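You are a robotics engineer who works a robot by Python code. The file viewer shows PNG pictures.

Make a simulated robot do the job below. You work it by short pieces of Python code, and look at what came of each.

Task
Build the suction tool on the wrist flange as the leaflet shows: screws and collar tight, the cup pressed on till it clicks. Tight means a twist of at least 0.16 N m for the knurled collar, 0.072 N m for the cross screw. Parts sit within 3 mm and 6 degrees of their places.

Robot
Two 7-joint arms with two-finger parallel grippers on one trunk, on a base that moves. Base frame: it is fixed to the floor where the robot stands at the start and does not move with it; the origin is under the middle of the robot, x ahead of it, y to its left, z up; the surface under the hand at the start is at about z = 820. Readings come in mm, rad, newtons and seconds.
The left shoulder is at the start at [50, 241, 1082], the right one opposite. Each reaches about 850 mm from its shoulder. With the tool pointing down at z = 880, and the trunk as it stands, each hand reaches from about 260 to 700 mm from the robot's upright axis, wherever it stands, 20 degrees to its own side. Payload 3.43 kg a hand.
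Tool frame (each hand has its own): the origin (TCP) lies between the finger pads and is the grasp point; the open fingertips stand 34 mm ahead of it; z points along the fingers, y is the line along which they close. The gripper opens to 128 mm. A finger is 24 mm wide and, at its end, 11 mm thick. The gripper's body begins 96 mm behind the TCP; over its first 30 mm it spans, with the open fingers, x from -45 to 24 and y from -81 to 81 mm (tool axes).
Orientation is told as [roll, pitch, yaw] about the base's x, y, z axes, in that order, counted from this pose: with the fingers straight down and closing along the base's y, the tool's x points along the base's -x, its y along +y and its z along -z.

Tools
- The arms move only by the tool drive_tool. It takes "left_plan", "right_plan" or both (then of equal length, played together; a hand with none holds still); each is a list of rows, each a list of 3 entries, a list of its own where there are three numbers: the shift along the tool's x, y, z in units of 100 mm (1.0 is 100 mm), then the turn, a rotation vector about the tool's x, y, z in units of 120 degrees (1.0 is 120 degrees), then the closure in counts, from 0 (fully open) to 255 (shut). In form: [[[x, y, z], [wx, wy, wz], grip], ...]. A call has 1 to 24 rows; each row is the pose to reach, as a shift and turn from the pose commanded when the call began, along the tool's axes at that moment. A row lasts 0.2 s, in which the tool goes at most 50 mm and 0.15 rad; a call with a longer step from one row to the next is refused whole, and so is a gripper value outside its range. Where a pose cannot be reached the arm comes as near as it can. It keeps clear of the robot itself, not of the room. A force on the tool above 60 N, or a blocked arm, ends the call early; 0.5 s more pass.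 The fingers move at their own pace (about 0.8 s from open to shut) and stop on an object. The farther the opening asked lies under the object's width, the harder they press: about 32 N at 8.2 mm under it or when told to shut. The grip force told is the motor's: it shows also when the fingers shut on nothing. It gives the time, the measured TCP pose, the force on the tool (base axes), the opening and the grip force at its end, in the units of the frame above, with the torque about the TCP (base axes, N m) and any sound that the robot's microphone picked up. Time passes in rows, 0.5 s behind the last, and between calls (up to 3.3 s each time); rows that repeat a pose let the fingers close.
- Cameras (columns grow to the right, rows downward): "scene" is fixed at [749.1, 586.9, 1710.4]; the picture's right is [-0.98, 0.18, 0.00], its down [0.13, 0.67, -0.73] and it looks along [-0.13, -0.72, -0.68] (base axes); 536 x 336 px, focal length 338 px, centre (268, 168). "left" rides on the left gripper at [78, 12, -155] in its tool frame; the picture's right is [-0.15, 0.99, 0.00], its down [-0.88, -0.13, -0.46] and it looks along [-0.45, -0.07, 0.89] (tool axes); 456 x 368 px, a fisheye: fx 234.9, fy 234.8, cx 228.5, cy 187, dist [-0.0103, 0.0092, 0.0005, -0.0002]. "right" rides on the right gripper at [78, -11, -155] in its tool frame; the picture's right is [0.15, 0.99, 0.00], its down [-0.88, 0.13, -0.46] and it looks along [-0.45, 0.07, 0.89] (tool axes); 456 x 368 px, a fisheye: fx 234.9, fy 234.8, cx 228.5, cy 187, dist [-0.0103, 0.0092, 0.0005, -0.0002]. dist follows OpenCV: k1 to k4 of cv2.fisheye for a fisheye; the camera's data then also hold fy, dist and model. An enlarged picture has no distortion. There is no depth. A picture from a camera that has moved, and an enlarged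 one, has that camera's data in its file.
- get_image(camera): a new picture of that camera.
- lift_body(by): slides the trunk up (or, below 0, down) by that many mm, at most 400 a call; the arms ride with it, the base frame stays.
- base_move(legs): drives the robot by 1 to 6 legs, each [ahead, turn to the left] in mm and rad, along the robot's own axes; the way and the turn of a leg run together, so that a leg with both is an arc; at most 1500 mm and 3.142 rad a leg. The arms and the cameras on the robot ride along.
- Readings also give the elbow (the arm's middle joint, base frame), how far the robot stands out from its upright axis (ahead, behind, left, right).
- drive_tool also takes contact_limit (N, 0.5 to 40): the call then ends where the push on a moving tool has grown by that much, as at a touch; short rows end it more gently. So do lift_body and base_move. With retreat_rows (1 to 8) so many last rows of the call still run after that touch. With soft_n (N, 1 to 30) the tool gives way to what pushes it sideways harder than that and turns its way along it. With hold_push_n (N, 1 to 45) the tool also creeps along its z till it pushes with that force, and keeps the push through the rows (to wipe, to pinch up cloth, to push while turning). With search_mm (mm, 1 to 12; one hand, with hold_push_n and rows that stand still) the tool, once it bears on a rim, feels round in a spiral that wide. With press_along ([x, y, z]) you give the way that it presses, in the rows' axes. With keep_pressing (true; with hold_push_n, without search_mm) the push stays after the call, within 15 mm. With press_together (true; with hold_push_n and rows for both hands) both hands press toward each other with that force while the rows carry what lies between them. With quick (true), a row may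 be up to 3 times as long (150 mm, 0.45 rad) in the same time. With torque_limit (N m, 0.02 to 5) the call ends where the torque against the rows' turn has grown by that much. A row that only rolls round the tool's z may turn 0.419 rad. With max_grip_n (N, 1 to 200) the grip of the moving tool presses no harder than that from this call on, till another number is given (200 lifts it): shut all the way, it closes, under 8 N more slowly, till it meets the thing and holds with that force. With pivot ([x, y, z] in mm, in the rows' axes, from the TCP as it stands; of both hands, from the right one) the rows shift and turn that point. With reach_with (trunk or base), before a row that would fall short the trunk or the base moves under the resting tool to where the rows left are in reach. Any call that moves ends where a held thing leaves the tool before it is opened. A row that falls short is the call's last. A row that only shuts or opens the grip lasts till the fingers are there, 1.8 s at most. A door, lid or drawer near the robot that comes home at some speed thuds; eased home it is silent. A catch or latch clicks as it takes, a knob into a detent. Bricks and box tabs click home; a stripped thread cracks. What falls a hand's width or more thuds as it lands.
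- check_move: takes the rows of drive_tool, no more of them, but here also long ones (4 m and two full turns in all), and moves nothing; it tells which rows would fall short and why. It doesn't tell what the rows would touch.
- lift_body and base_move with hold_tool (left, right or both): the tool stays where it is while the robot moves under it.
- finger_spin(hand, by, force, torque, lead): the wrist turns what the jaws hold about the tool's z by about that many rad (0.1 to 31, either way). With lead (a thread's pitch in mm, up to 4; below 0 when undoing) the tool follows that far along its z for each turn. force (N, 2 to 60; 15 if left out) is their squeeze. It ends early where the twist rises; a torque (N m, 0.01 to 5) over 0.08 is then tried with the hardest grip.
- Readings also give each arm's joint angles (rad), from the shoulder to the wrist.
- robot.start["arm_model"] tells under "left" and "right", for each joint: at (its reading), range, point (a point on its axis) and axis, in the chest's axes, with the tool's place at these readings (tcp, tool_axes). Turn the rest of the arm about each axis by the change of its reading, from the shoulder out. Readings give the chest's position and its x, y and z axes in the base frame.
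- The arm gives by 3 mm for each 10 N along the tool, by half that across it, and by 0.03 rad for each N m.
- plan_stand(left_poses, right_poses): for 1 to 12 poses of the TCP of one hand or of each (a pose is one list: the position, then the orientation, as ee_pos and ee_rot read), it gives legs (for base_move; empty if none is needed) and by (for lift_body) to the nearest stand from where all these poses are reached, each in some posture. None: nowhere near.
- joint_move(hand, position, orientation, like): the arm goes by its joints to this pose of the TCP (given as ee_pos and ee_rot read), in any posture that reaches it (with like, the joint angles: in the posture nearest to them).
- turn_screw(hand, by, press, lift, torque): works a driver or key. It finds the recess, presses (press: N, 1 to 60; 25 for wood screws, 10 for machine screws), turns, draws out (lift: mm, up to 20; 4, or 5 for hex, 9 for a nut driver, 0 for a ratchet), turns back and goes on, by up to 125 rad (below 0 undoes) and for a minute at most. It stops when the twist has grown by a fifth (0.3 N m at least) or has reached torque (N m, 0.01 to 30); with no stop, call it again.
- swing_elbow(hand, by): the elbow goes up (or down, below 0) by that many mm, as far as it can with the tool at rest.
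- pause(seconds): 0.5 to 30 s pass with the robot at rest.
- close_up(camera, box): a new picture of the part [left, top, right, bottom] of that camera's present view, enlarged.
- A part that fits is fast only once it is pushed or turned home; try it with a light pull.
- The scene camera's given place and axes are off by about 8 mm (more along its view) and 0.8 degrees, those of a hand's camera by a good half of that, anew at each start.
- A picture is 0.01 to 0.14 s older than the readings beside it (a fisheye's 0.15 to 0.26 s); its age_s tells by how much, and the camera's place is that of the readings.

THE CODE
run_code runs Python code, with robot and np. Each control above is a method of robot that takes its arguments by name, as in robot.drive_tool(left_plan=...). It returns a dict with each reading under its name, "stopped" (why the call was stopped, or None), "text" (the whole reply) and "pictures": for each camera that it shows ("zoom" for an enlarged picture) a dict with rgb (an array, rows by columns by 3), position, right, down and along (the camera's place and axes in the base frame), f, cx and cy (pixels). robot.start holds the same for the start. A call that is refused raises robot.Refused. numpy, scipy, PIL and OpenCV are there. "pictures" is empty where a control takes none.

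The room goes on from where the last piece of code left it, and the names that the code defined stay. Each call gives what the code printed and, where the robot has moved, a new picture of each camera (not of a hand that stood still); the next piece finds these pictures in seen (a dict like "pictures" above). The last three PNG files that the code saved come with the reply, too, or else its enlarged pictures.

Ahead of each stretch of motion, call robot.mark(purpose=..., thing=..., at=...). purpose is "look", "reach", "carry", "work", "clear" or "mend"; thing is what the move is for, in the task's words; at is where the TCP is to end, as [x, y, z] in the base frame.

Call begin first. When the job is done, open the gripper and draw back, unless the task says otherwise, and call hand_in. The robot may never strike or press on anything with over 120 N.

Request:
begin()

```text
The code runs in /workdir/runs/start0.
t: 0.0
left_ee_pos: [350.6, 124.7, 1095.8]
left_ee_rot: [0.0, -0.001, 0.0]
left_ft_force: [0.3, 0.2, 0.1]
left_ft_torque: [-0.02, -0.01, -0.02]
left_gripper_width: 127.9
left_grasp_force: 0.1
left_joint angles: [2.032, 0.569, -1.286, 1.812, 2.115, -1.958, 1.41]
left_elbow: [291.9, 392.5, 1207.8]
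right_ee_pos: [407.1, -170.8, 1072.2]
right_ee_rot: [-0.001, -0.001, 0.001]
right_ft_force: [0.6, -0.5, -0.1]
right_ft_torque: [0.0, 0.02, -0.01]
right_gripper_width: 128.0
right_grasp_force: 0.1
right_joint angles: [1.911, 0.648, -1.272, 1.721, -1.194, 2.011, -1.941]
right_elbow: [293.7, -412.9, 1174.3]
trunk travel left (down, up): [-253.0, 148.0]
robot x, y, heading: [-2.4, 2.3, -0.002]
stands out: [452.0, 280.0, 457.0, 481.0]
chest position: [0.3, 0.2, 1081.0]
chest axes: [[1.0, 0.0, 0.0], [0.0, 1.0, 0.0], [0.0, 0.0, 1.0]]
at 0 s; pictures: scene, right, left
```

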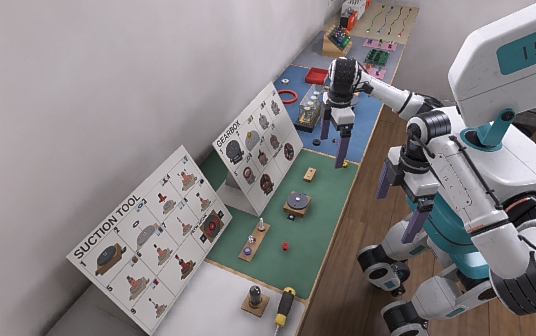

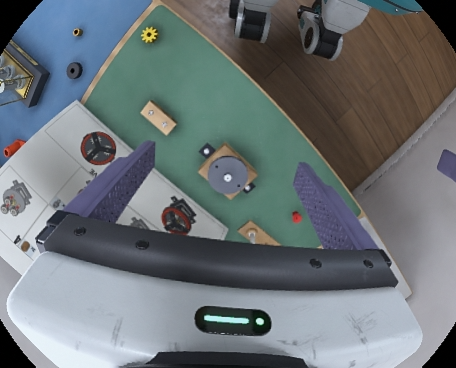

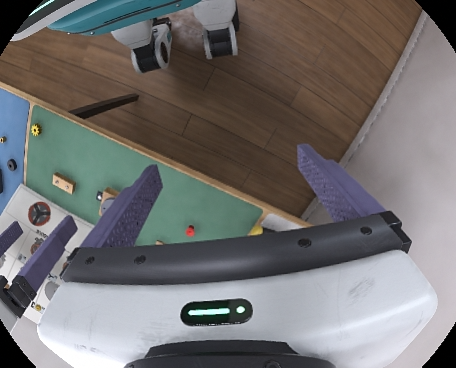

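```python
from PIL import Image
def sv(p,name,scale=1):
    im=Image.fromarray(p['rgb'] if isinstance(p,dict) else p)
    if scale!=1: im=im.resize((int(im.width*scale),int(im.height*scale)),Image.LANCZOS)
    im.save(name)
r=robot.close_up(camera='scene',box=[60,135,240,336])
print(r['text'], r['pictures']['zoom']['rgb'].shape)
sv(r['pictures']['zoom'],'a.png')
r=robot.close_up(camera='scene',box=[210,150,370,336])
sv(r['pictures']['zoom'],'b.png')
print(robot.start.keys())
print(robot.start['arm_model'])
print({k:v for k,v in r['pictures']['zoom'].items() if k!='rgb'})
```

```text
1.67 times; it has an f, cx and cy of its own (336, 536, 3)
dict_keys(['stopped', 'text', 't', 'left_ee_pos', 'left_ee_rot', 'left_ft_force', 'left_ft_torque', 'left_gripper_width', 'left_grasp_force', 'left_joint angles', 'left_elbow', 'right_ee_pos', 'right_ee_rot', 'right_ft_force', 'right_ft_torque', 'right_gripper_width', 'right_grasp_force', 'right_joint angles', 'right_elbow', 'trunk travel left (down, up)', 'robot x, y, heading', 'stands out', 'chest position', 'chest axes', 'pictures', 'arm_model'])
{'left': {'at': [2.03226, 0.56898, -1.28596, 1.81165, 2.11499, -1.95878, 1.41023], 'range': [[-1.15192, 2.96706], [-0.40143, 2.56563], [-2.56563, 2.56563], [0.03491, 2.51327], [-2.86234, 2.86234], [-2.00713, 2.00713], [-3.00197, 3.00197]], 'point': [[50.0, 176.8, 0.0], [50.0, 241.2, 0.0], [120.2, 291.2, 34.9], [290.6, 392.0, 125.9], [321.1, 310.9, 171.8], [351.3, 124.5, 249.0], [351.3, 124.5, 194.0]], 'axis': [[0.0, -1.0, 0.0], [-0.4452, 0.0, 0.8954], [-0.7544, -0.5387, -0.3751], [0.5628, -0.2368, -0.792], [-0.1481, 0.9137, -0.3784], [-0.9871, -0.16, 0.0], [0.0, 0.0002, 1.0]], 'slides': [False, False, False, False, False, False, False], 'tcp': [351.3, 124.4, 13.0], 'tool_axes': [[-1.0, 0.0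, 0.0], [0.0, 1.0, -0.0002], [0.0, -0.0002, -1.0]]}, 'right': {'at': [1.91131, 0.64752, -1.27182, 1.72055, -1.19363, 2.00992, -1.9415], 'range': [[-1.15192, 2.96706], [-0.40143, 2.56563], [-2.56563, 2.56563], [0.03491, 2.51327], [-2.86234, 2.86234], [-2.00713, 2.00713], [-3.00197, 3.00197]], 'point': [[50.0, -176.7, 0.0], [50.0, -241.1, 0.0], [119.9, -297.2, 24.8], [292.0, -412.9, 92.0], [339.6, -341.6, 139.5], [406.5, -169.5, 226.2], [406.5, -169.5, 171.2]], 'axis': [[0.0, -1.0, 0.0], [0.3339, 0.0, -0.9426], [0.7518, -0.6032, 0.2663], [-0.4866, -0.235, 0.8414], [0.3278, 0.8436, 0.4252], [-0.9321, 0.3622, -0.0001], [0.0, -0.0001, -1.0]], 'slides': [False, False, False, False, False, False, False], 'tcp': [406.5, -169.5, -9.8], 'tool_axes': [[-1.0, 0.0, 0.0], [0.0, 1.0, -0.0001], [0.0, -0.0001, -1.0]]}}
{'position': array([ 749.1,  586.9, 1710.4]), 'right': array([-0.983 ,  0.1839,  0.    ]), 'down': array([ 0.1255,  0.6707, -0.731 ]), 'along': array([-0.1344, -0.7186, -0.6824]), 'f': 609.9, 'cx': 228.3, 'cy': 32.5, 'age_s': 0.042}
at 0 s; pictures: a.png, b.png
```

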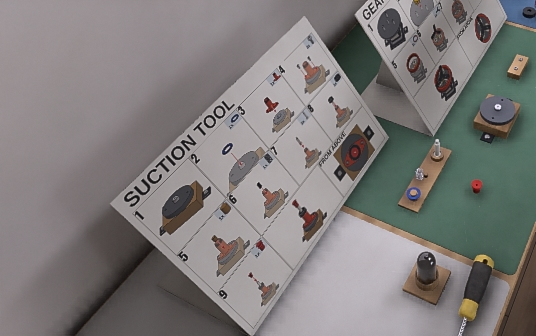

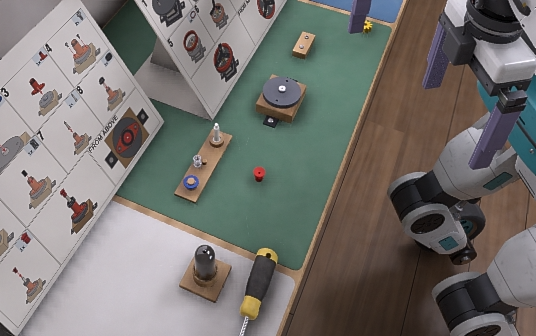

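```python
import cv2
def zoom(cam,box):
    return robot.close_up(camera=cam,box=[float(b) for b in box])['pictures']['zoom']
def mosaic(x0,y0,x1,y1,S=6,n=1):
    W=int((x1-x0)*S);H=int((y1-y0)*S)
    acc=np.zeros((H,W,3),np.float32);wt=np.zeros((H,W),np.float32)
    w,h=536/6,336/6
    xs=np.linspace(x0,max(x0,x1-w),int(np.ceil((x1-x0-w)/(w-3)))+1) ; ys=np.linspace(y0,max(y0,y1-h),int(np.ceil((y1-y0-h)/(h-3)))+1)
    for x in xs:
        for y in ys:
          for k in range(n):
            z=zoom('scene',[x,y,x+w,y+h])
            s=338/z['f']
            # zoom px (continuous u=i+.5) -> scene
            A=np.array([[s*S,0,((0.5-z['cx'])*s+268-x0)*S-.5],[0,s*S,((0.5-z['cy'])*s+168-y0)*S-.5]])
            acc+=cv2.warpAffine(z['rgb'].astype(np.float32),A,(W,H),flags=cv2.INTER_LINEAR)
            wt+=cv2.warpAffine(np.ones(z['rgb'].shape[:2],np.float32),A,(W,H),flags=cv2.INTER_LINEAR)
    return np.clip(acc/np.maximum(wt,1e-3)[...,None],0,255).astype(np.uint8)
print({k:v for k,v in robot.start['pictures']['scene'].items() if k!='rgb'})
L=mosaic(60,138,240,336,n=2)
sv(L,'a.png')
src=(np.float32([[67,257],[183,144],[233,218],[151,336]])-[60,138])*6
M=cv2.getPerspectiveTransform(np.float32(src),np.float32([[0,0],[1500,0],[1500,1100],[0,1100]]))
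LR=cv2.warpPerspective(L,M,(1500,1100),flags=cv2.INTER_CUBIC)
sv(LR,'b.png')
```

```text
{'position': array([ 749.1,  586.9, 1710.4]), 'right': array([-0.983 ,  0.1839,  0.    ]), 'down': array([ 0.1255,  0.6707, -0.731 ]), 'along': array([-0.1344, -0.7186, -0.6824]), 'f': 337.6, 'cx': 268.0, 'cy': 168.0, 'age_s': 0.042}
at 0 s; pictures: a.png, b.png
```

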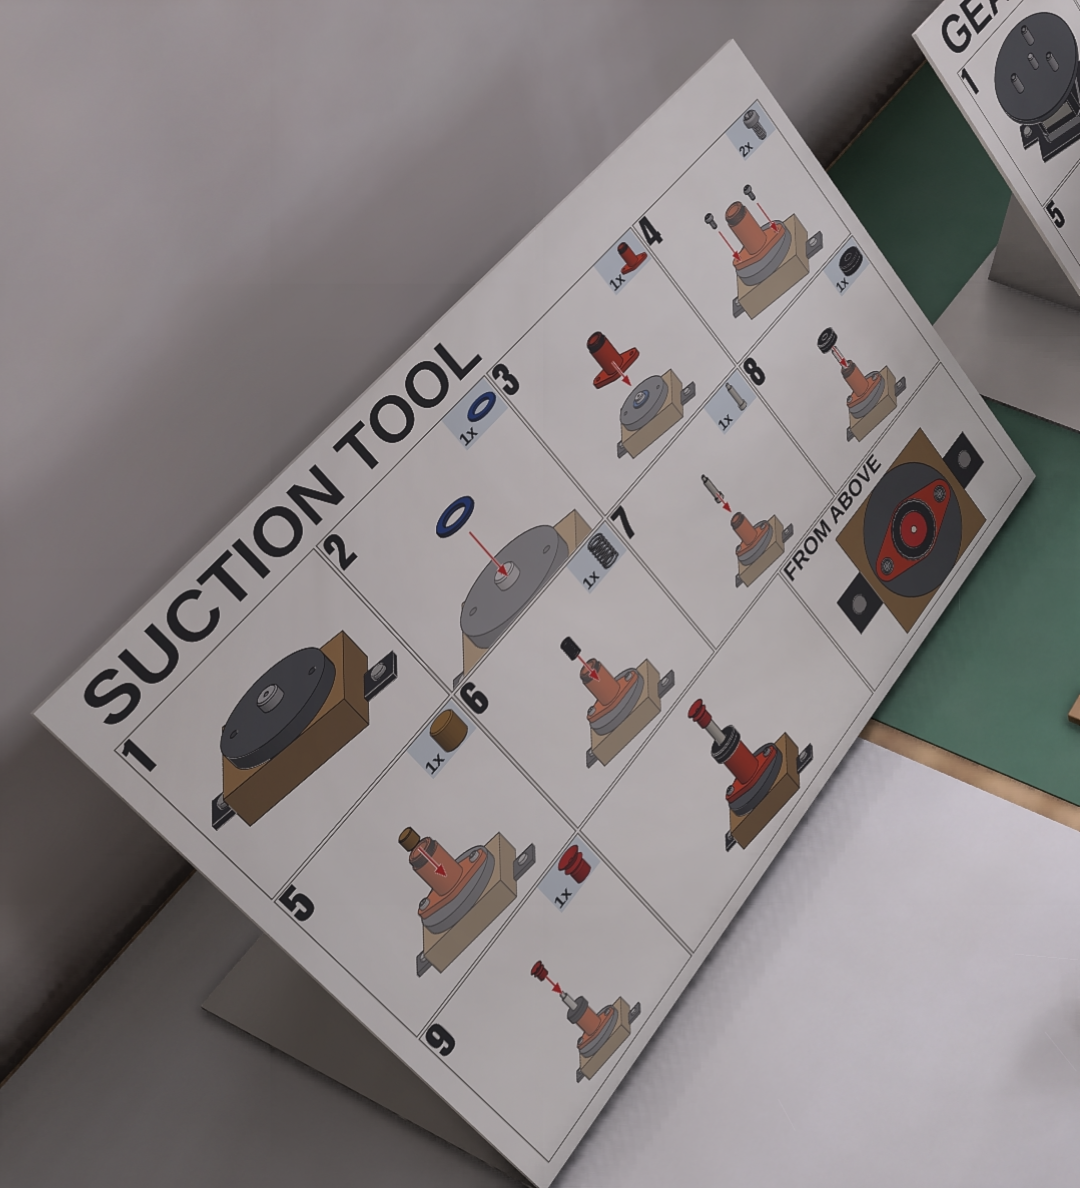

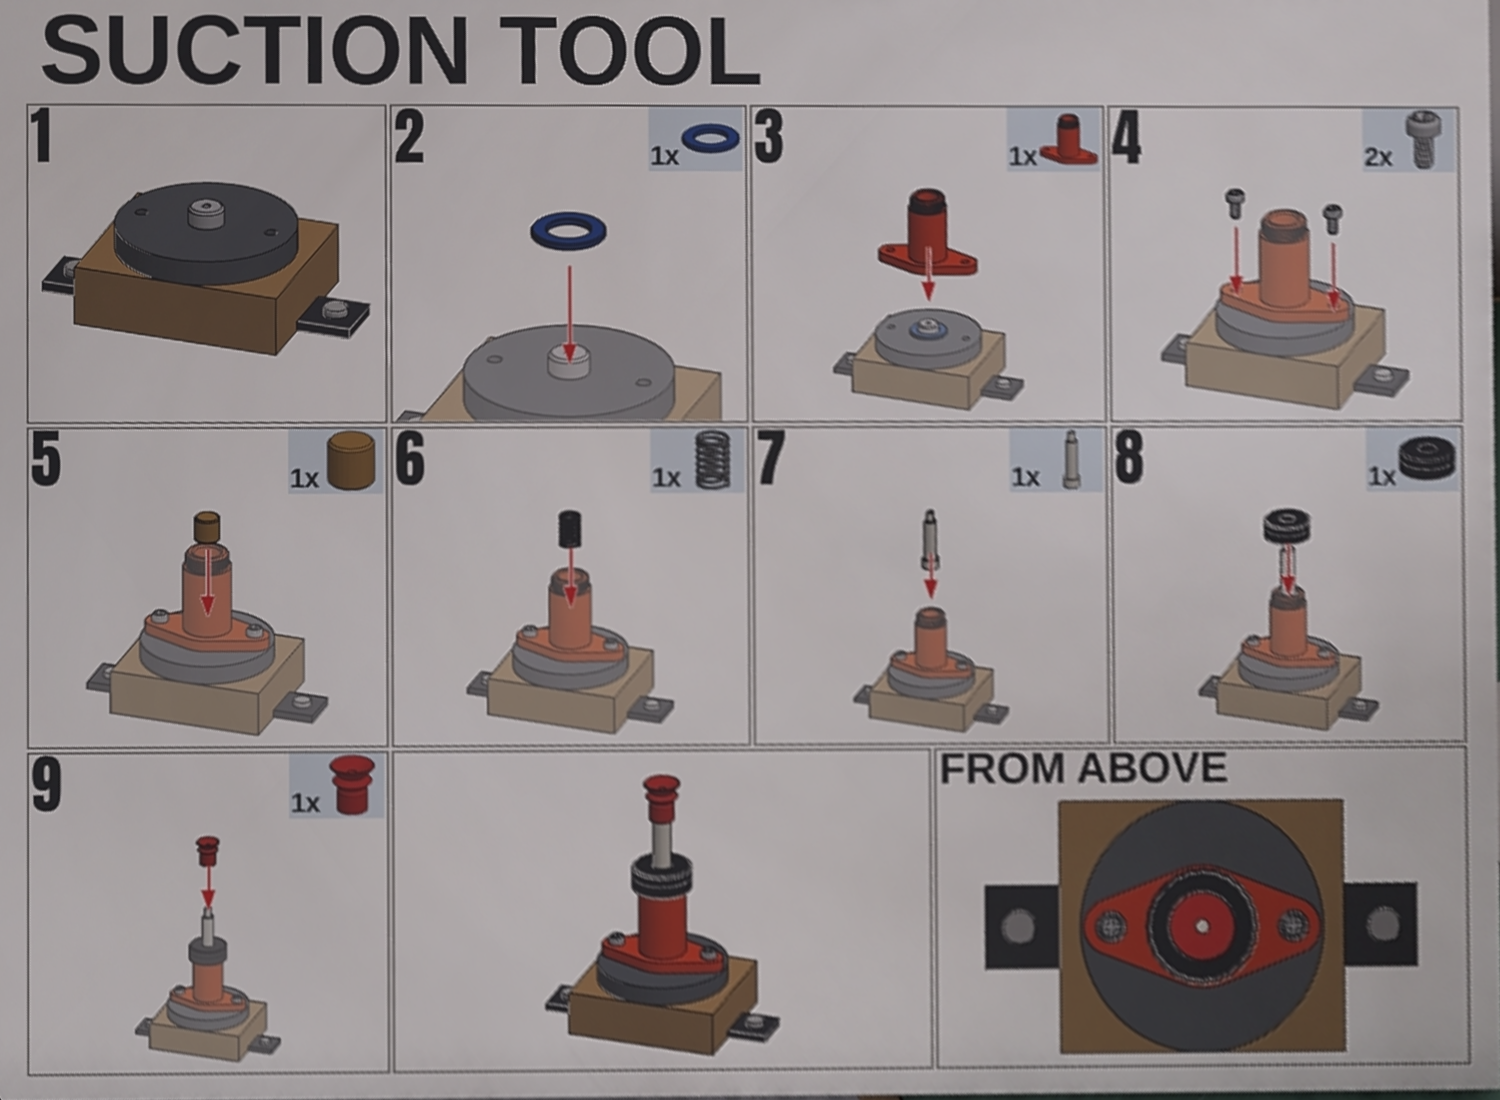

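```python
A=mosaic(205,150,365,336,n=1); sv(A,'a.png')
B=mosaic(260,40,420,180,n=1); sv(B,'b.png')
C=mosaic(310,0,430,85,n=1); sv(C,'c.png')
```

```text
at 0 s; pictures: a.png, b.png, c.png
```

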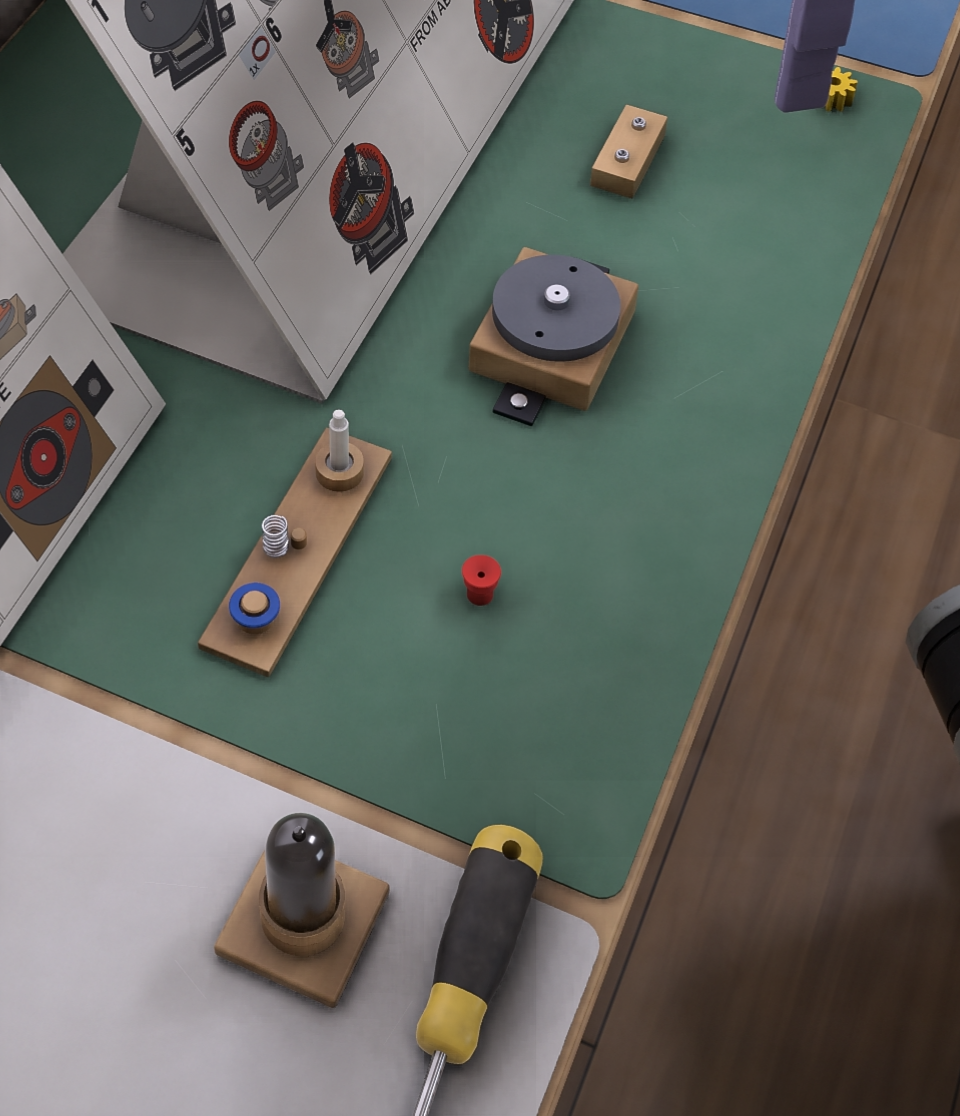

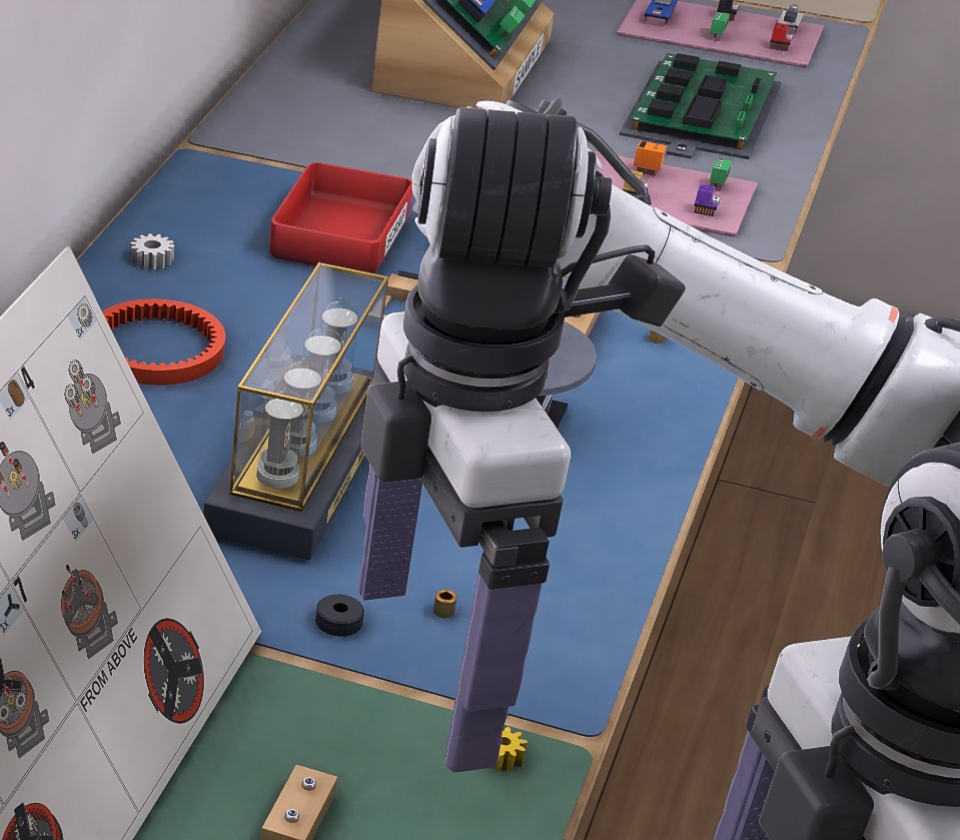

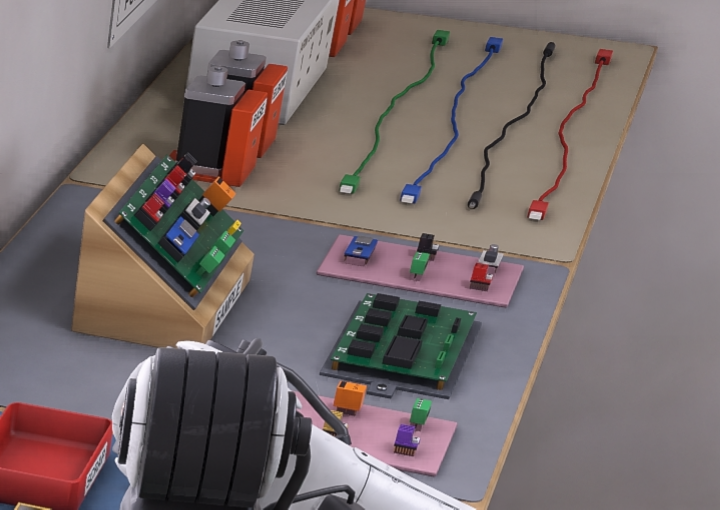

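```python
def tile(ps,cols=2):
    ims=[p['rgb'] if isinstance(p,dict) else p for p in ps]
    h=max(i.shape[0] for i in ims);w=max(i.shape[1] for i in ims)
    rows=(len(ims)+cols-1)//cols
    o=np.zeros((h*rows,w*cols,3),np.uint8)
    for k,i in enumerate(ims):
        o[(k//cols)*h:(k//cols)*h+i.shape[0],(k%cols)*w:(k%cols)*w+i.shape[1]]=i
    return o
zs=[zoom('right',b) for b in ([0,0,150,121],[0,70,150,191],[110,70,260,191],[190,130,340,251],[280,170,430,291],[20,130,170,251])]
sv(tile(zs,3),'a.png')
zs2=[zoom('left',b) for b in ([0,80,100,160],[0,140,100,220],[150,170,300,291],[230,170,330,251])]
sv(tile(zs2,2),'b.png')
print({k:v for k,v in zs[0].items() if k!='rgb'})
print({k:v for k,v in robot.start['pictures']['right'].items() if k!='rgb'})
```

```text
{'position': array([ 328.6, -180.3, 1227.3]), 'right': array([-0.1475,  0.989 , -0.    ]), 'down': array([0.8808, 0.1313, 0.455 ]), 'along': array([ 0.4499,  0.0672, -0.8905]), 'f': 247.3, 'cx': 530.1, 'cy': 530.1, 'age_s': 0.199}
{'position': array([ 328.6, -180.3, 1227.3]), 'right': array([-0.1475,  0.989 , -0.    ]), 'down': array([0.8808, 0.1313, 0.455 ]), 'along': array([ 0.4499,  0.0672, -0.8905]), 'f': 234.9, 'cx': 228.5, 'cy': 187.0, 'fy': 234.8, 'dist': array([-0.0103,  0.0092,  0.0005, -0.0002]), 'model': 'fisheye', 'age_s': 0.199}
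at 0 s; pictures: a.png, b.png
```

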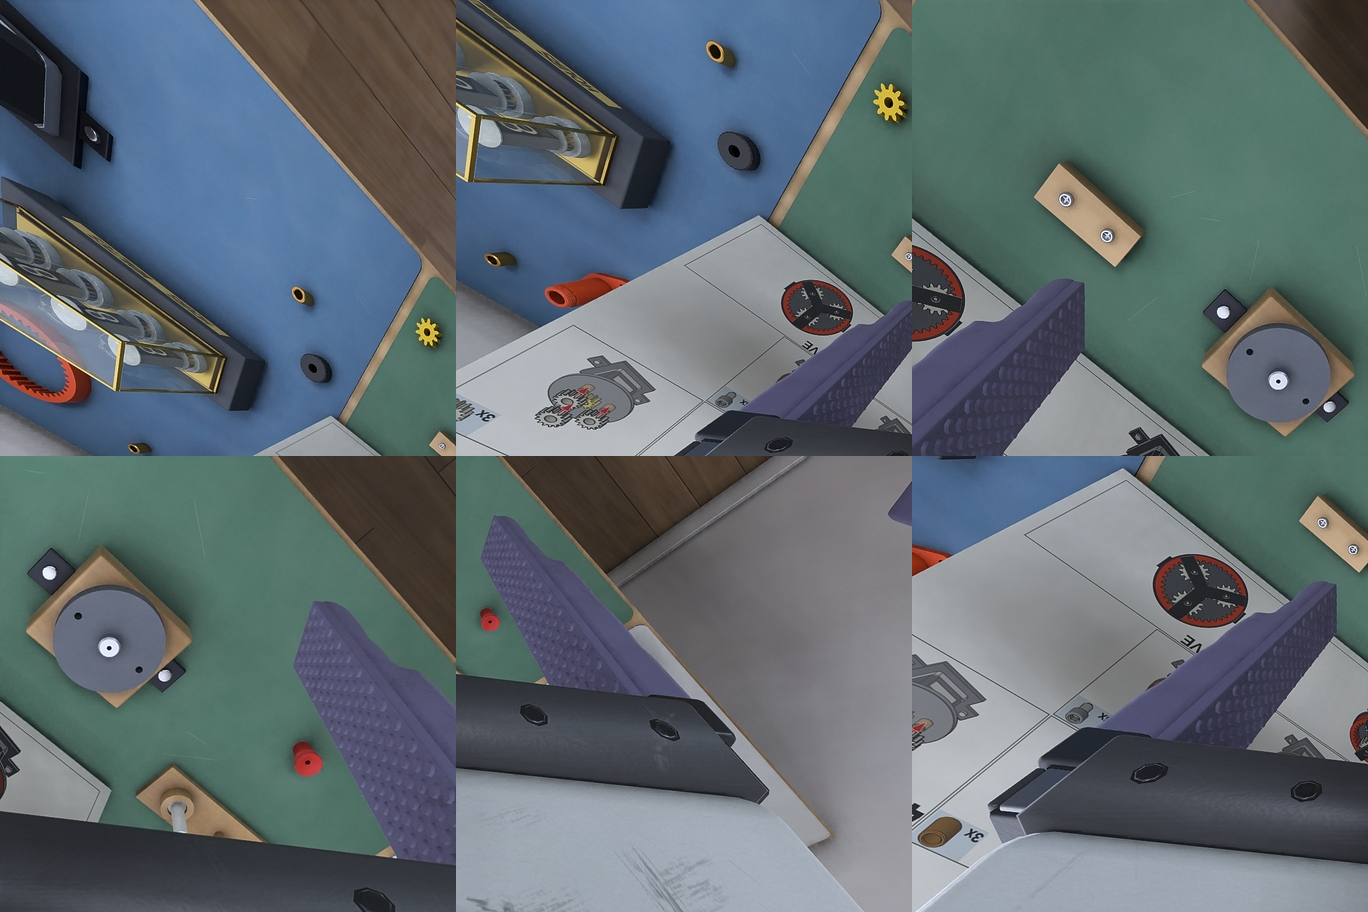

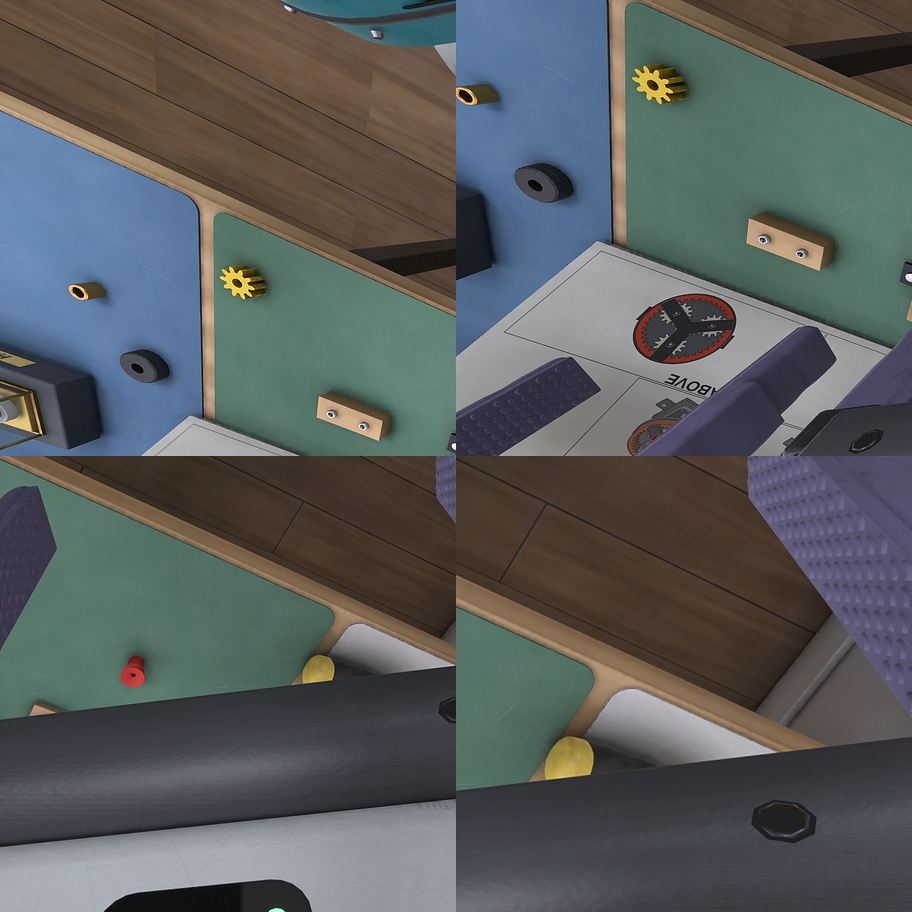

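```python
from scipy.spatial.transform import Rotation as Rot
from scipy.optimize import least_squares
np.set_printoptions(precision=2,suppress=True)
def ray(p,u,v):
    if p.get('model')=='fisheye':
        x=(u-p['cx'])/p['f'];y=(v-p['cy'])/p['fy'];rd=np.hypot(x,y);th=rd;k=p['dist']
        for _ in range(20): th=rd/(1+k[0]*th**2+k[1]*th**4+k[2]*th**6+k[3]*th**8)
        d=np.array([np.sin(th)*x/rd,np.sin(th)*y/rd,np.cos(th)])
    else: d=np.array([(u-p['cx'])/p['f'],(v-p['cy'])/p['f'],1.])
    w=d[0]*np.array(p['right'])+d[1]*np.array(p['down'])+d[2]*np.array(p['along'])
    return np.array(p['position'],float),w/np.linalg.norm(w)
def onz(p,u,v,z):
    o,d=ray(p,u,v);return o+d*(z-o[2])/d[2]
def proj(p,P):
    d=np.asarray(P,float)-p['position'];x,y,z=d@p['right'],d@p['down'],d@p['along']
    if p.get('model')=='fisheye':
        r=np.hypot(x,y);th=np.arctan2(r,z);k=p['dist'];rd=th*(1+k[0]*th**2+k[1]*th**4+k[2]*th**6+k[3]*th**8)
        return np.stack([p['cx']+p['f']*rd*x/r,p['cy']+p['fy']*rd*y/r],-1)
    return np.stack([p['cx']+p['f']*x/z,p['cy']+p['f']*y/z],-1)
def tri(rs):
    A=np.zeros((3,3));b=np.zeros(3)
    for o,d in rs: M=np.eye(3)-np.outer(d,d);A+=M;b+=M@o
    P=np.linalg.solve(A,b)
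    return P,np.array([np.linalg.norm(np.cross(P-o,d)) for o,d in rs])
S0,R0,L0=[robot.start['pictures'][k] for k in('scene','right','left')]
def sa(u,v): return (205+u/6,150+v/6)
def sb(u,v): return (260+u/6,40+v/6)
print('spigot',tri([ray(S0,*sa(557,293)),ray(zs[3],109,648-456)]))
print('hole1',tri([ray(S0,*sa(573,269)),ray(zs[3],78,616-456)]))
print('hole2',tri([ray(S0,*sa(539,334)),ray(zs[3],139,670-456)]))
print('cup',tri([ray(S0,*sa(481,574)),ray(zs[3],307,762-456),ray(zs2[2],133,675-456)]))
print('screw1',tri([ray(S0,*sa(639,122)),ray(zs[2],1065-912,200),ray(zs2[1],763-456,240)]))
print('screw2',tri([ray(S0,*sa(622,154)),ray(zs[2],1106-912,236),ray(zs2[1],801-456,254)]))
print('collar',tri([ray(S0,*sb(340,607)),ray(zs[1],735-456,151),ray(zs2[1],535-456,186)]))
print('bush',tri([ray(S0,*sb(445,596)),ray(zs[1],715-456,51),ray(zs2[1],465-456,96)]))
print('gear',tri([ray(S0,*sb(506,741)),ray(zs[1],888-456,103),ray(zs2[1],653-456,85)]))
for n,uv in dict(e1=(920,100),e2=(620,890),e3=(530,1110),leafG=(325,398),leafS=(163,405),tube=(303,930),drv_end=(505,850),drv_sh=(422,1110),seal=(254,625),spring=(275,550),filt=(298,545),plunger=(339,475),tab=(519,403)).items():
    print(n,onz(S0,*sa(*uv),820))
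print('housing',onz(zs[1],612-456,288,825),onz(zs[1],555-456,296,870))
print('leafG corner',onz(zs[1],760-456,216,820))
sv(tile([zoom('right',[0,120,60,180]),zoom('right',[45,40,105,100]),zoom('right',[225,205,285,265]),zoom('right',[130,88,190,148])]),'a.png')
sv(zoom('scene',[220,212,290,268]),'b.png',2)
sv(zoom('scene',[230,280,310,336]),'c.png',2)
```

```text
spigot (array([ 505.83, -155.08,  842.87]), array([0.48, 0.48]))
hole1 (array([ 489.82, -177.85,  835.31]), array([0.62, 0.62]))
hole2 (array([ 521.77, -132.3 ,  836.67]), array([0.41, 0.41]))
cup (array([587.17,   5.38, 826.06]), array([3.8 , 2.94, 5.84]))
screw1 (array([ 411.27, -308.38,  824.83]), array([4.53, 4.22, 5.9 ]))
screw2 (array([ 430.11, -281.96,  824.56]), array([4.15, 3.93, 5.66]))
collar (array([ 334.92, -486.72,  817.41]), array([5.71, 5.67, 6.05]))
bush (array([ 257.08, -484.07,  818.64]), array([6.56, 6.41, 5.45]))
gear (array([ 271.01, -327.06,  819.83]), array([4.51, 4.8 , 4.66]))
e1 [ 227.68 -293.71  820.  ]
e2 [561.36 182.87 820.  ]
e3 [624.51 268.76 820.  ]
leafG [ 646.48 -122.87  820.  ]
leafS [ 735.95 -134.57  820.  ]
tube [706.29 174.7  820.  ]
drv_end [608.48 154.54 820.  ]
drv_sh [669.21 260.39 820.  ]
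seal [705.87  14.45 820.  ]
spring [688.78 -28.2  820.  ]
filt [676.5  -29.06 820.  ]
plunger [647.77 -69.42 820.  ]
tab [540.8 -99.5 820. ]
housing [ 496.25 -660.66  825.  ] [ 495.81 -671.33  870.  ]
leafG corner [ 388.71 -471.51  820.  ]
at 0 s; pictures: a.png, b.png, c.png
```

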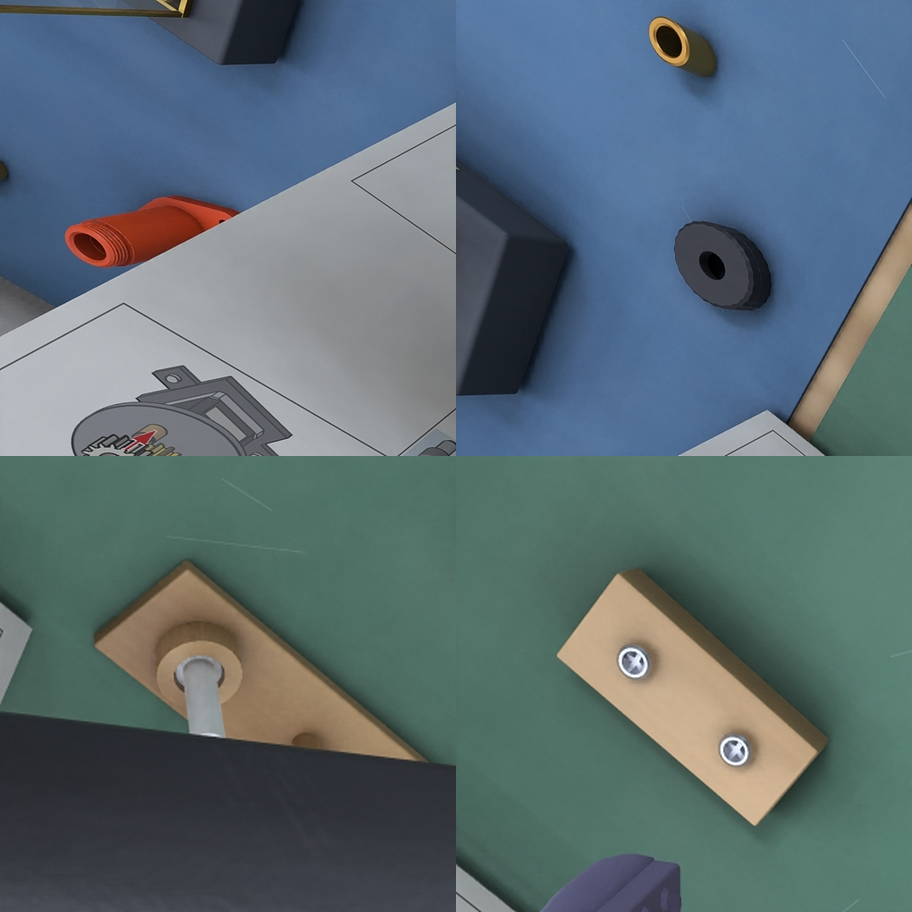

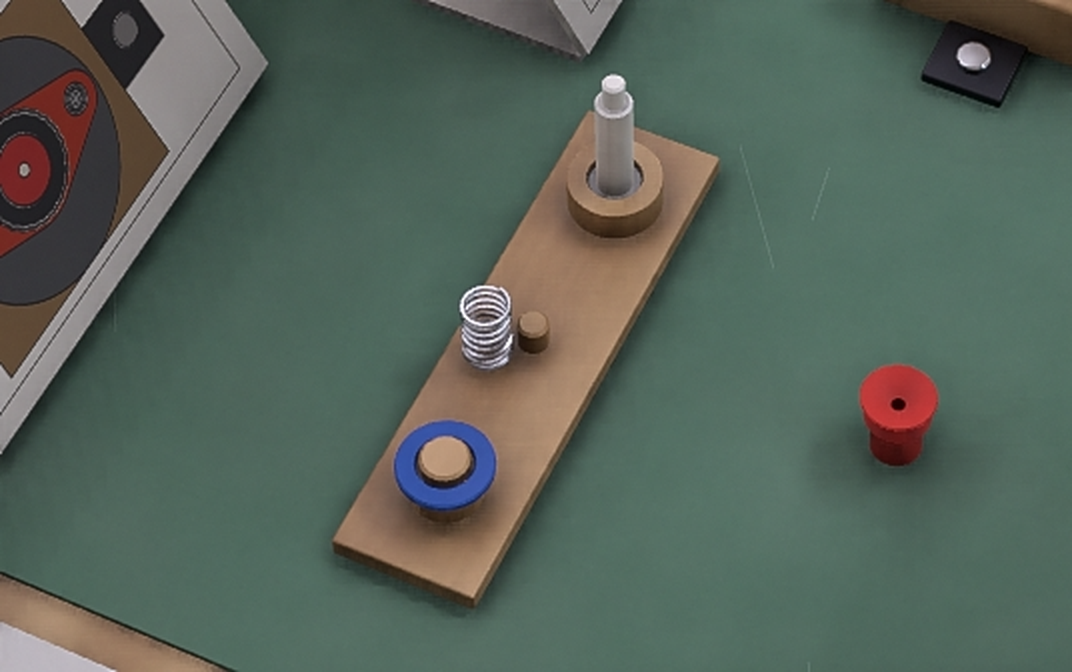

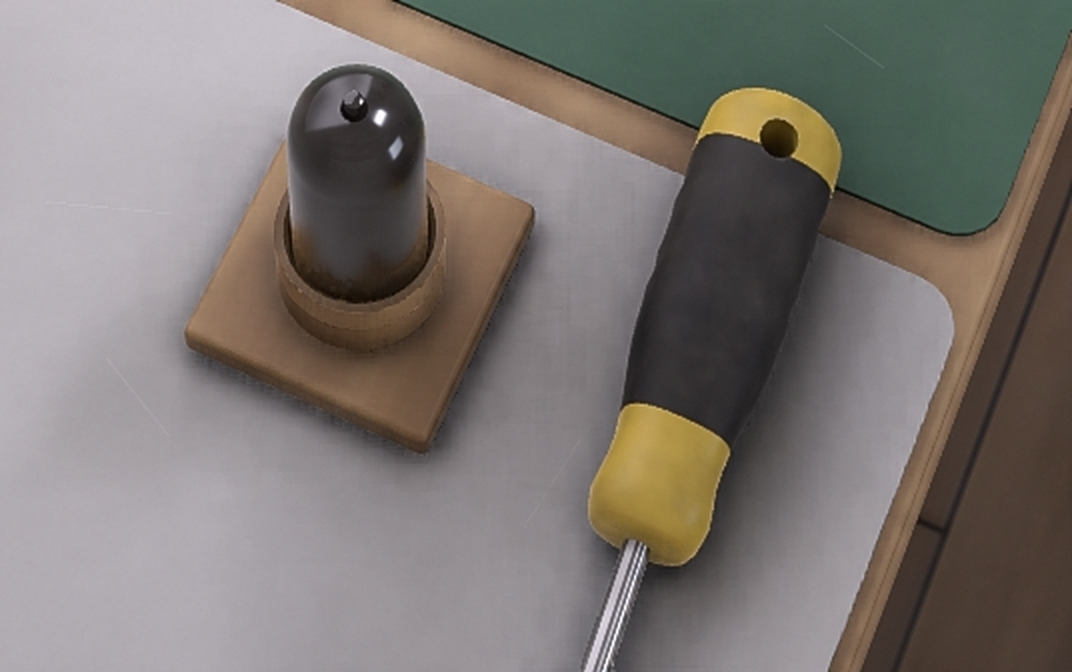

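```python
sv(tile([zoom('scene',[340,75,400,113]),zoom('scene',[305,70,365,108]),zoom('right',[0,110,40,150]),zoom('right',[0,30,60,90])]),'a.png')
sv(mosaic(340,170,536,336,S=4),'b.png')
N=np.array([0.819,-0.574,0]);A_=np.array([0.574,0.819,0])
def na(P): P=np.asarray(P);return np.array([P@N,P@A_,P[2]])
print('brown',na(onz(S0,*sb(657,338),812)))
print('wood',na(onz(S0,*sb(400,295),812)),na(onz(S0,*sb(590,325),812)))
yaw=-0.611
print(robot.plan_stand(left_poses=[[706,14,870,0,0,yaw],[506,-155,900,0,0,yaw]],right_poses=[[496,-668,880,0,0,yaw],[506,-155,900,0,0,yaw],[335,-487,860,0,0,yaw]]))
```

```text
brown [ 427.48 -660.35  812.  ]
wood [ 645.42 -639.01  812.  ] [ 483.74 -657.79  812.  ]
{'stopped': None, 'text': 'legs: [[0.0, -0.464], [167.7, 0.0], [0.0, 0.202]]\nby: 100.0', 'legs': [[0.0, -0.464], [167.7, 0.0], [0.0, 0.202]], 'by': 100.0, 'pictures': {}}
at 0 s; pictures: scene, a.png, b.png
```

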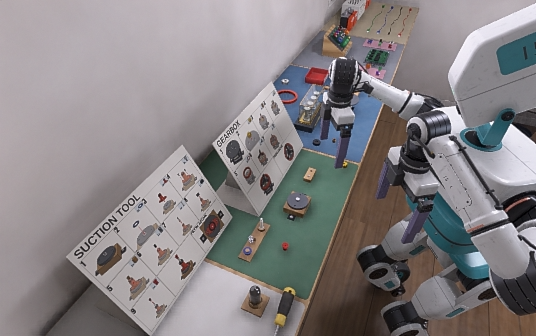

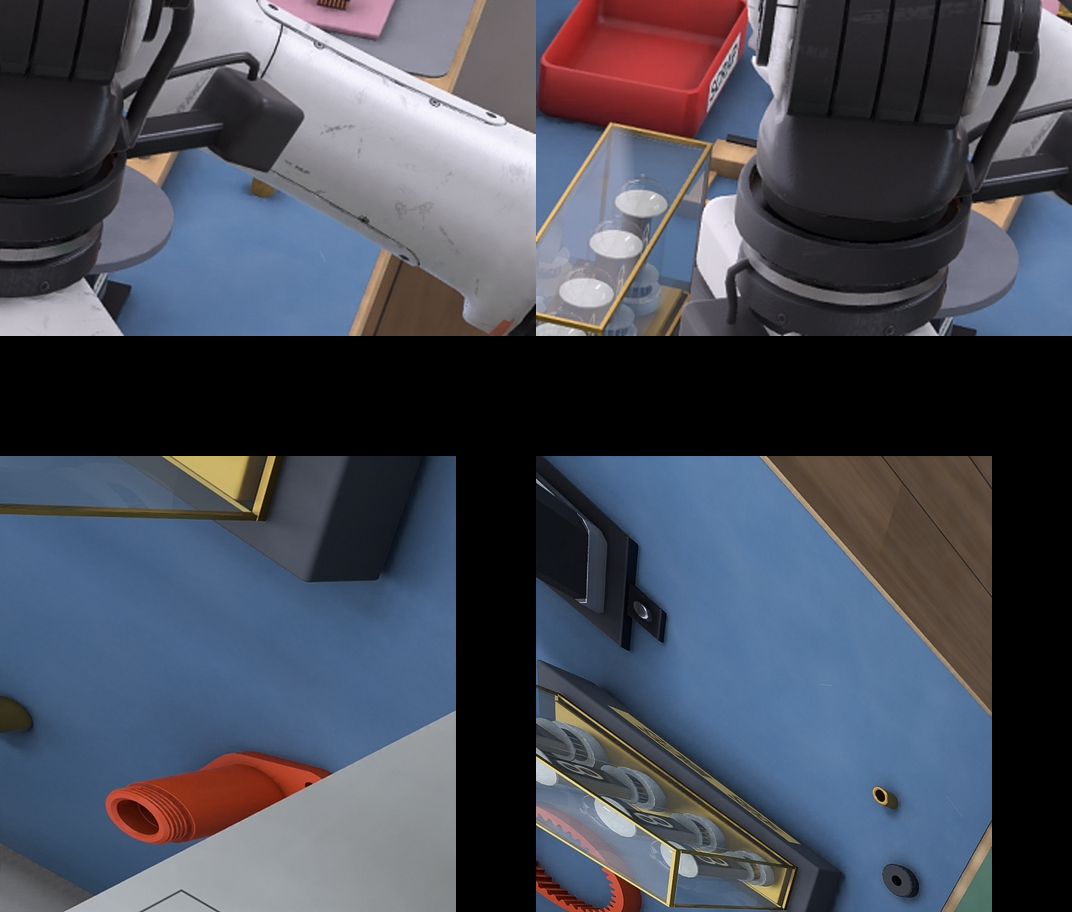

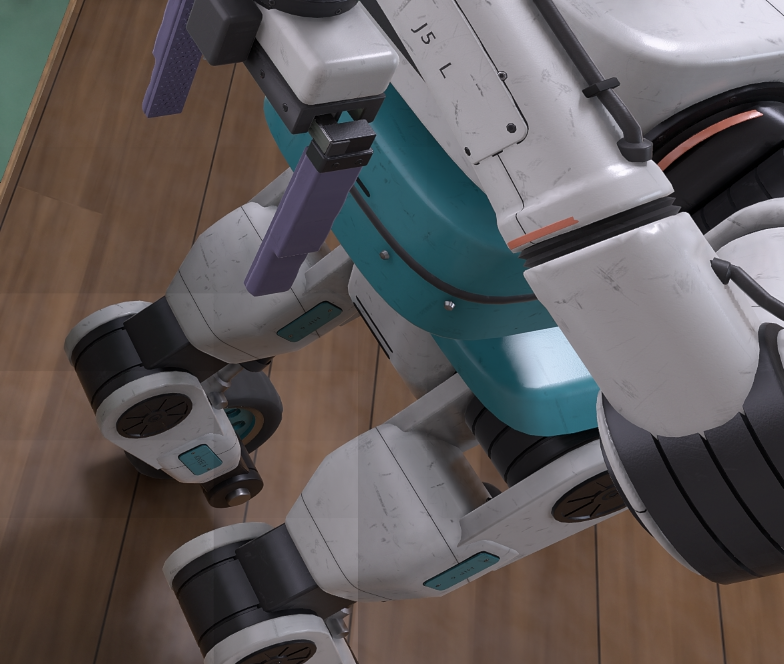

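```python
print('leg foot',na(onz(L0,136,97,0)))
print('knee R',tri([ray(S0,340+100/4,170+330/4),ray(L0,142,62),ray(R0,245,33)]))
zl=zoom('left',[50,0,260,140]);zr=zoom('right',[200,0,380,100])
sv(tile([zl,zr]),'a.png',1.5)
print('leafG top R corner', ray(S0,273,82))
for z in(1000,1030,1060,1090):
    print(z,na(onz(S0,272,81.5,z)),na(onz(S0,212,143.5,z)),na(onz(S0,182,144.5,z)),na(onz(S0,65.5,257,z)))
print(na(onz(S0,*sa(325,398),810)),na(onz(S0,*sb(260,635),810)),na(onz(S0,*sa(163,405),810)),na(onz(S0,151,336,810)))
print('backleft', na(onz(S0,*sb(180,148),810)),na(onz(S0,*sb(75,255),810)))
```

```text
leg foot [ 450.81 -146.14    0.  ]
knee R (array([ 168.35, -153.2 ,  421.43]), array([6.6 , 8.27, 4.23]))
leafG top R corner (array([ 749.1,  586.9, 1710.4]), array([-0.18, -0.86, -0.48]))
1000 [ 798.8  -279.96 1000.  ] [ 811.6  185.8 1000. ] [ 899.86  231.7  1000.  ] [ 905.14  704.64 1000.  ]
1030 [ 776.75 -229.68 1030.  ] [ 789.01  216.41 1030.  ] [ 873.54  260.37 1030.  ] [ 878.6   713.34 1030.  ]
1060 [ 754.7 -179.4 1060. ] [ 766.42  247.02 1060.  ] [ 847.22  289.04 1060.  ] [ 852.05  722.04 1060.  ]
1090 [ 732.65 -129.12 1090.  ] [ 743.83  277.63 1090.  ] [ 820.9   317.72 1090.  ] [ 825.51  730.74 1090.  ]
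[603.62 263.26 810.  ] [ 596.86 -153.48  810.  ] [684.52 305.5  810.  ] [687.66 727.22 810.  ]
backleft [ 923.36 -822.43  810.  ] [ 931.62 -589.6   810.  ]
at 0 s; pictures: a.png
```

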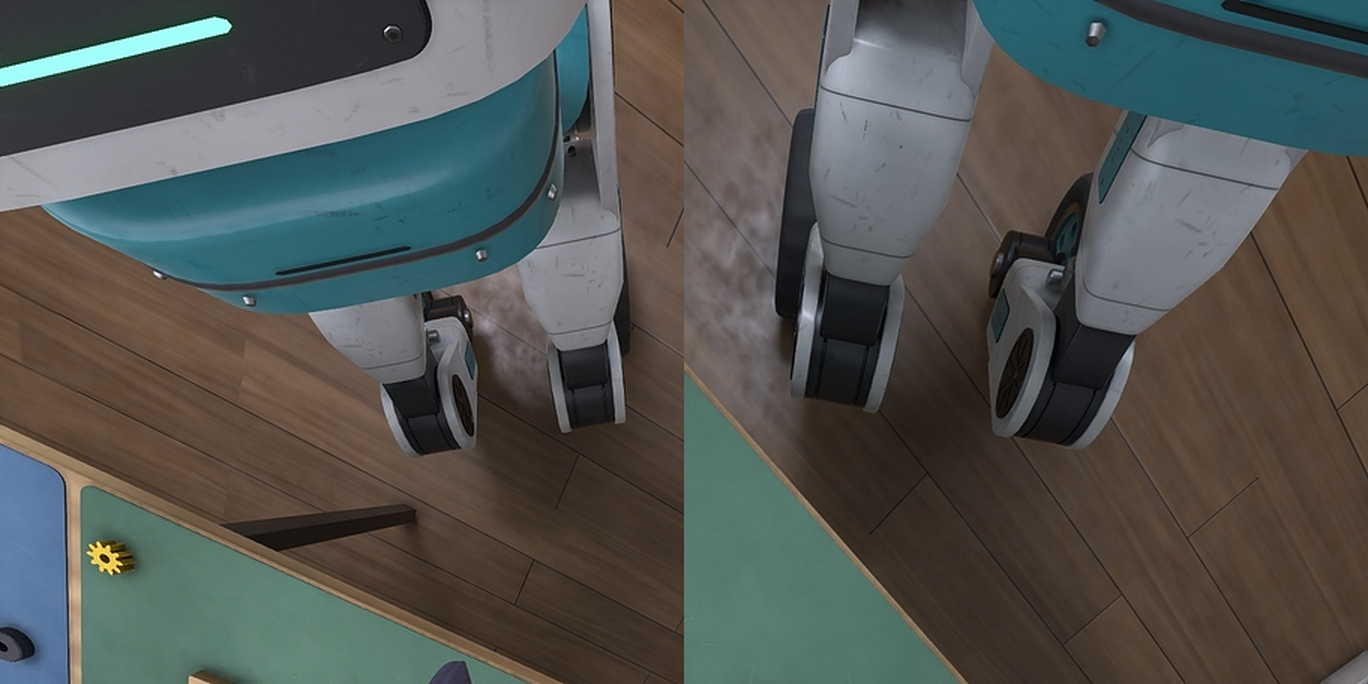

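```python
RD=np.diag([-1.,1,-1])
def rpy2R(r): return Rot.from_euler('xyz',r).as_matrix()@RD
def R2rpy(R): return Rot.from_matrix(R@RD).as_euler('xyz')
st=dict(robot.start)
def upd(r):
    for k,v in r.items():
        if k!='pictures': st[k]=v
    return r
def pose(h): return np.array(st[h+'_ee_pos'],float),rpy2R(st[h+'_ee_rot'])
PICS=[]
def img(cam):
    r=robot.get_image(camera=cam);return r['pictures'][cam]
def zat(cam,P,half=38,base=None):
    b=base or img(cam);u,v=proj(b,P);H,W=b['rgb'].shape[:2]
    hx=half;hy=half if cam!='scene' else half*336/536
    u=np.clip(u,hx,W-hx);v=np.clip(v,hy,H-hy)
    z=dict(zoom(cam,[u-hx,v-hy,u+hx,v+hy]));z['cam']=cam
    if cam!='scene': z['tool']=pose(cam);z['w']=st[cam+'_gripper_width']
    z['id']=len(PICS);PICS.append(z);return z
r=robot.get_image(camera='right');print(r.keys(),r['text'])
a=[zat('right',P) for P in([506,-155,843],[420,-295,825],[587,5,826],[271,-327,820],[335,-487,817])]
b=[zat('left',P) for P in([420,-295,825],[587,5,826],[271,-327,820],[335,-487,817])]
c=[zat('scene',P,30) for P in([506,-155,843],[420,-295,825],[587,5,826],[680,-30,826])]
sv(tile(a+b,3),'a.png');sv(tile(c),'b.png')
print([(z['id'],z['f']) for z in PICS])
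```

```text
dict_keys(['stopped', 'text', 'taken', 'pictures']) taken
[(0, 1377.3), (1, 1136.4), (2, 1220.4), (3, 704.6), (4, 572.9), (5, 763.9), (6, 1293.1), (7, 528.5), (8, 595.3), (9, 3016.2), (10, 3016.2), (11, 3016.2), (12, 3016.2)]
at 0 s; pictures: a.png, b.png
```

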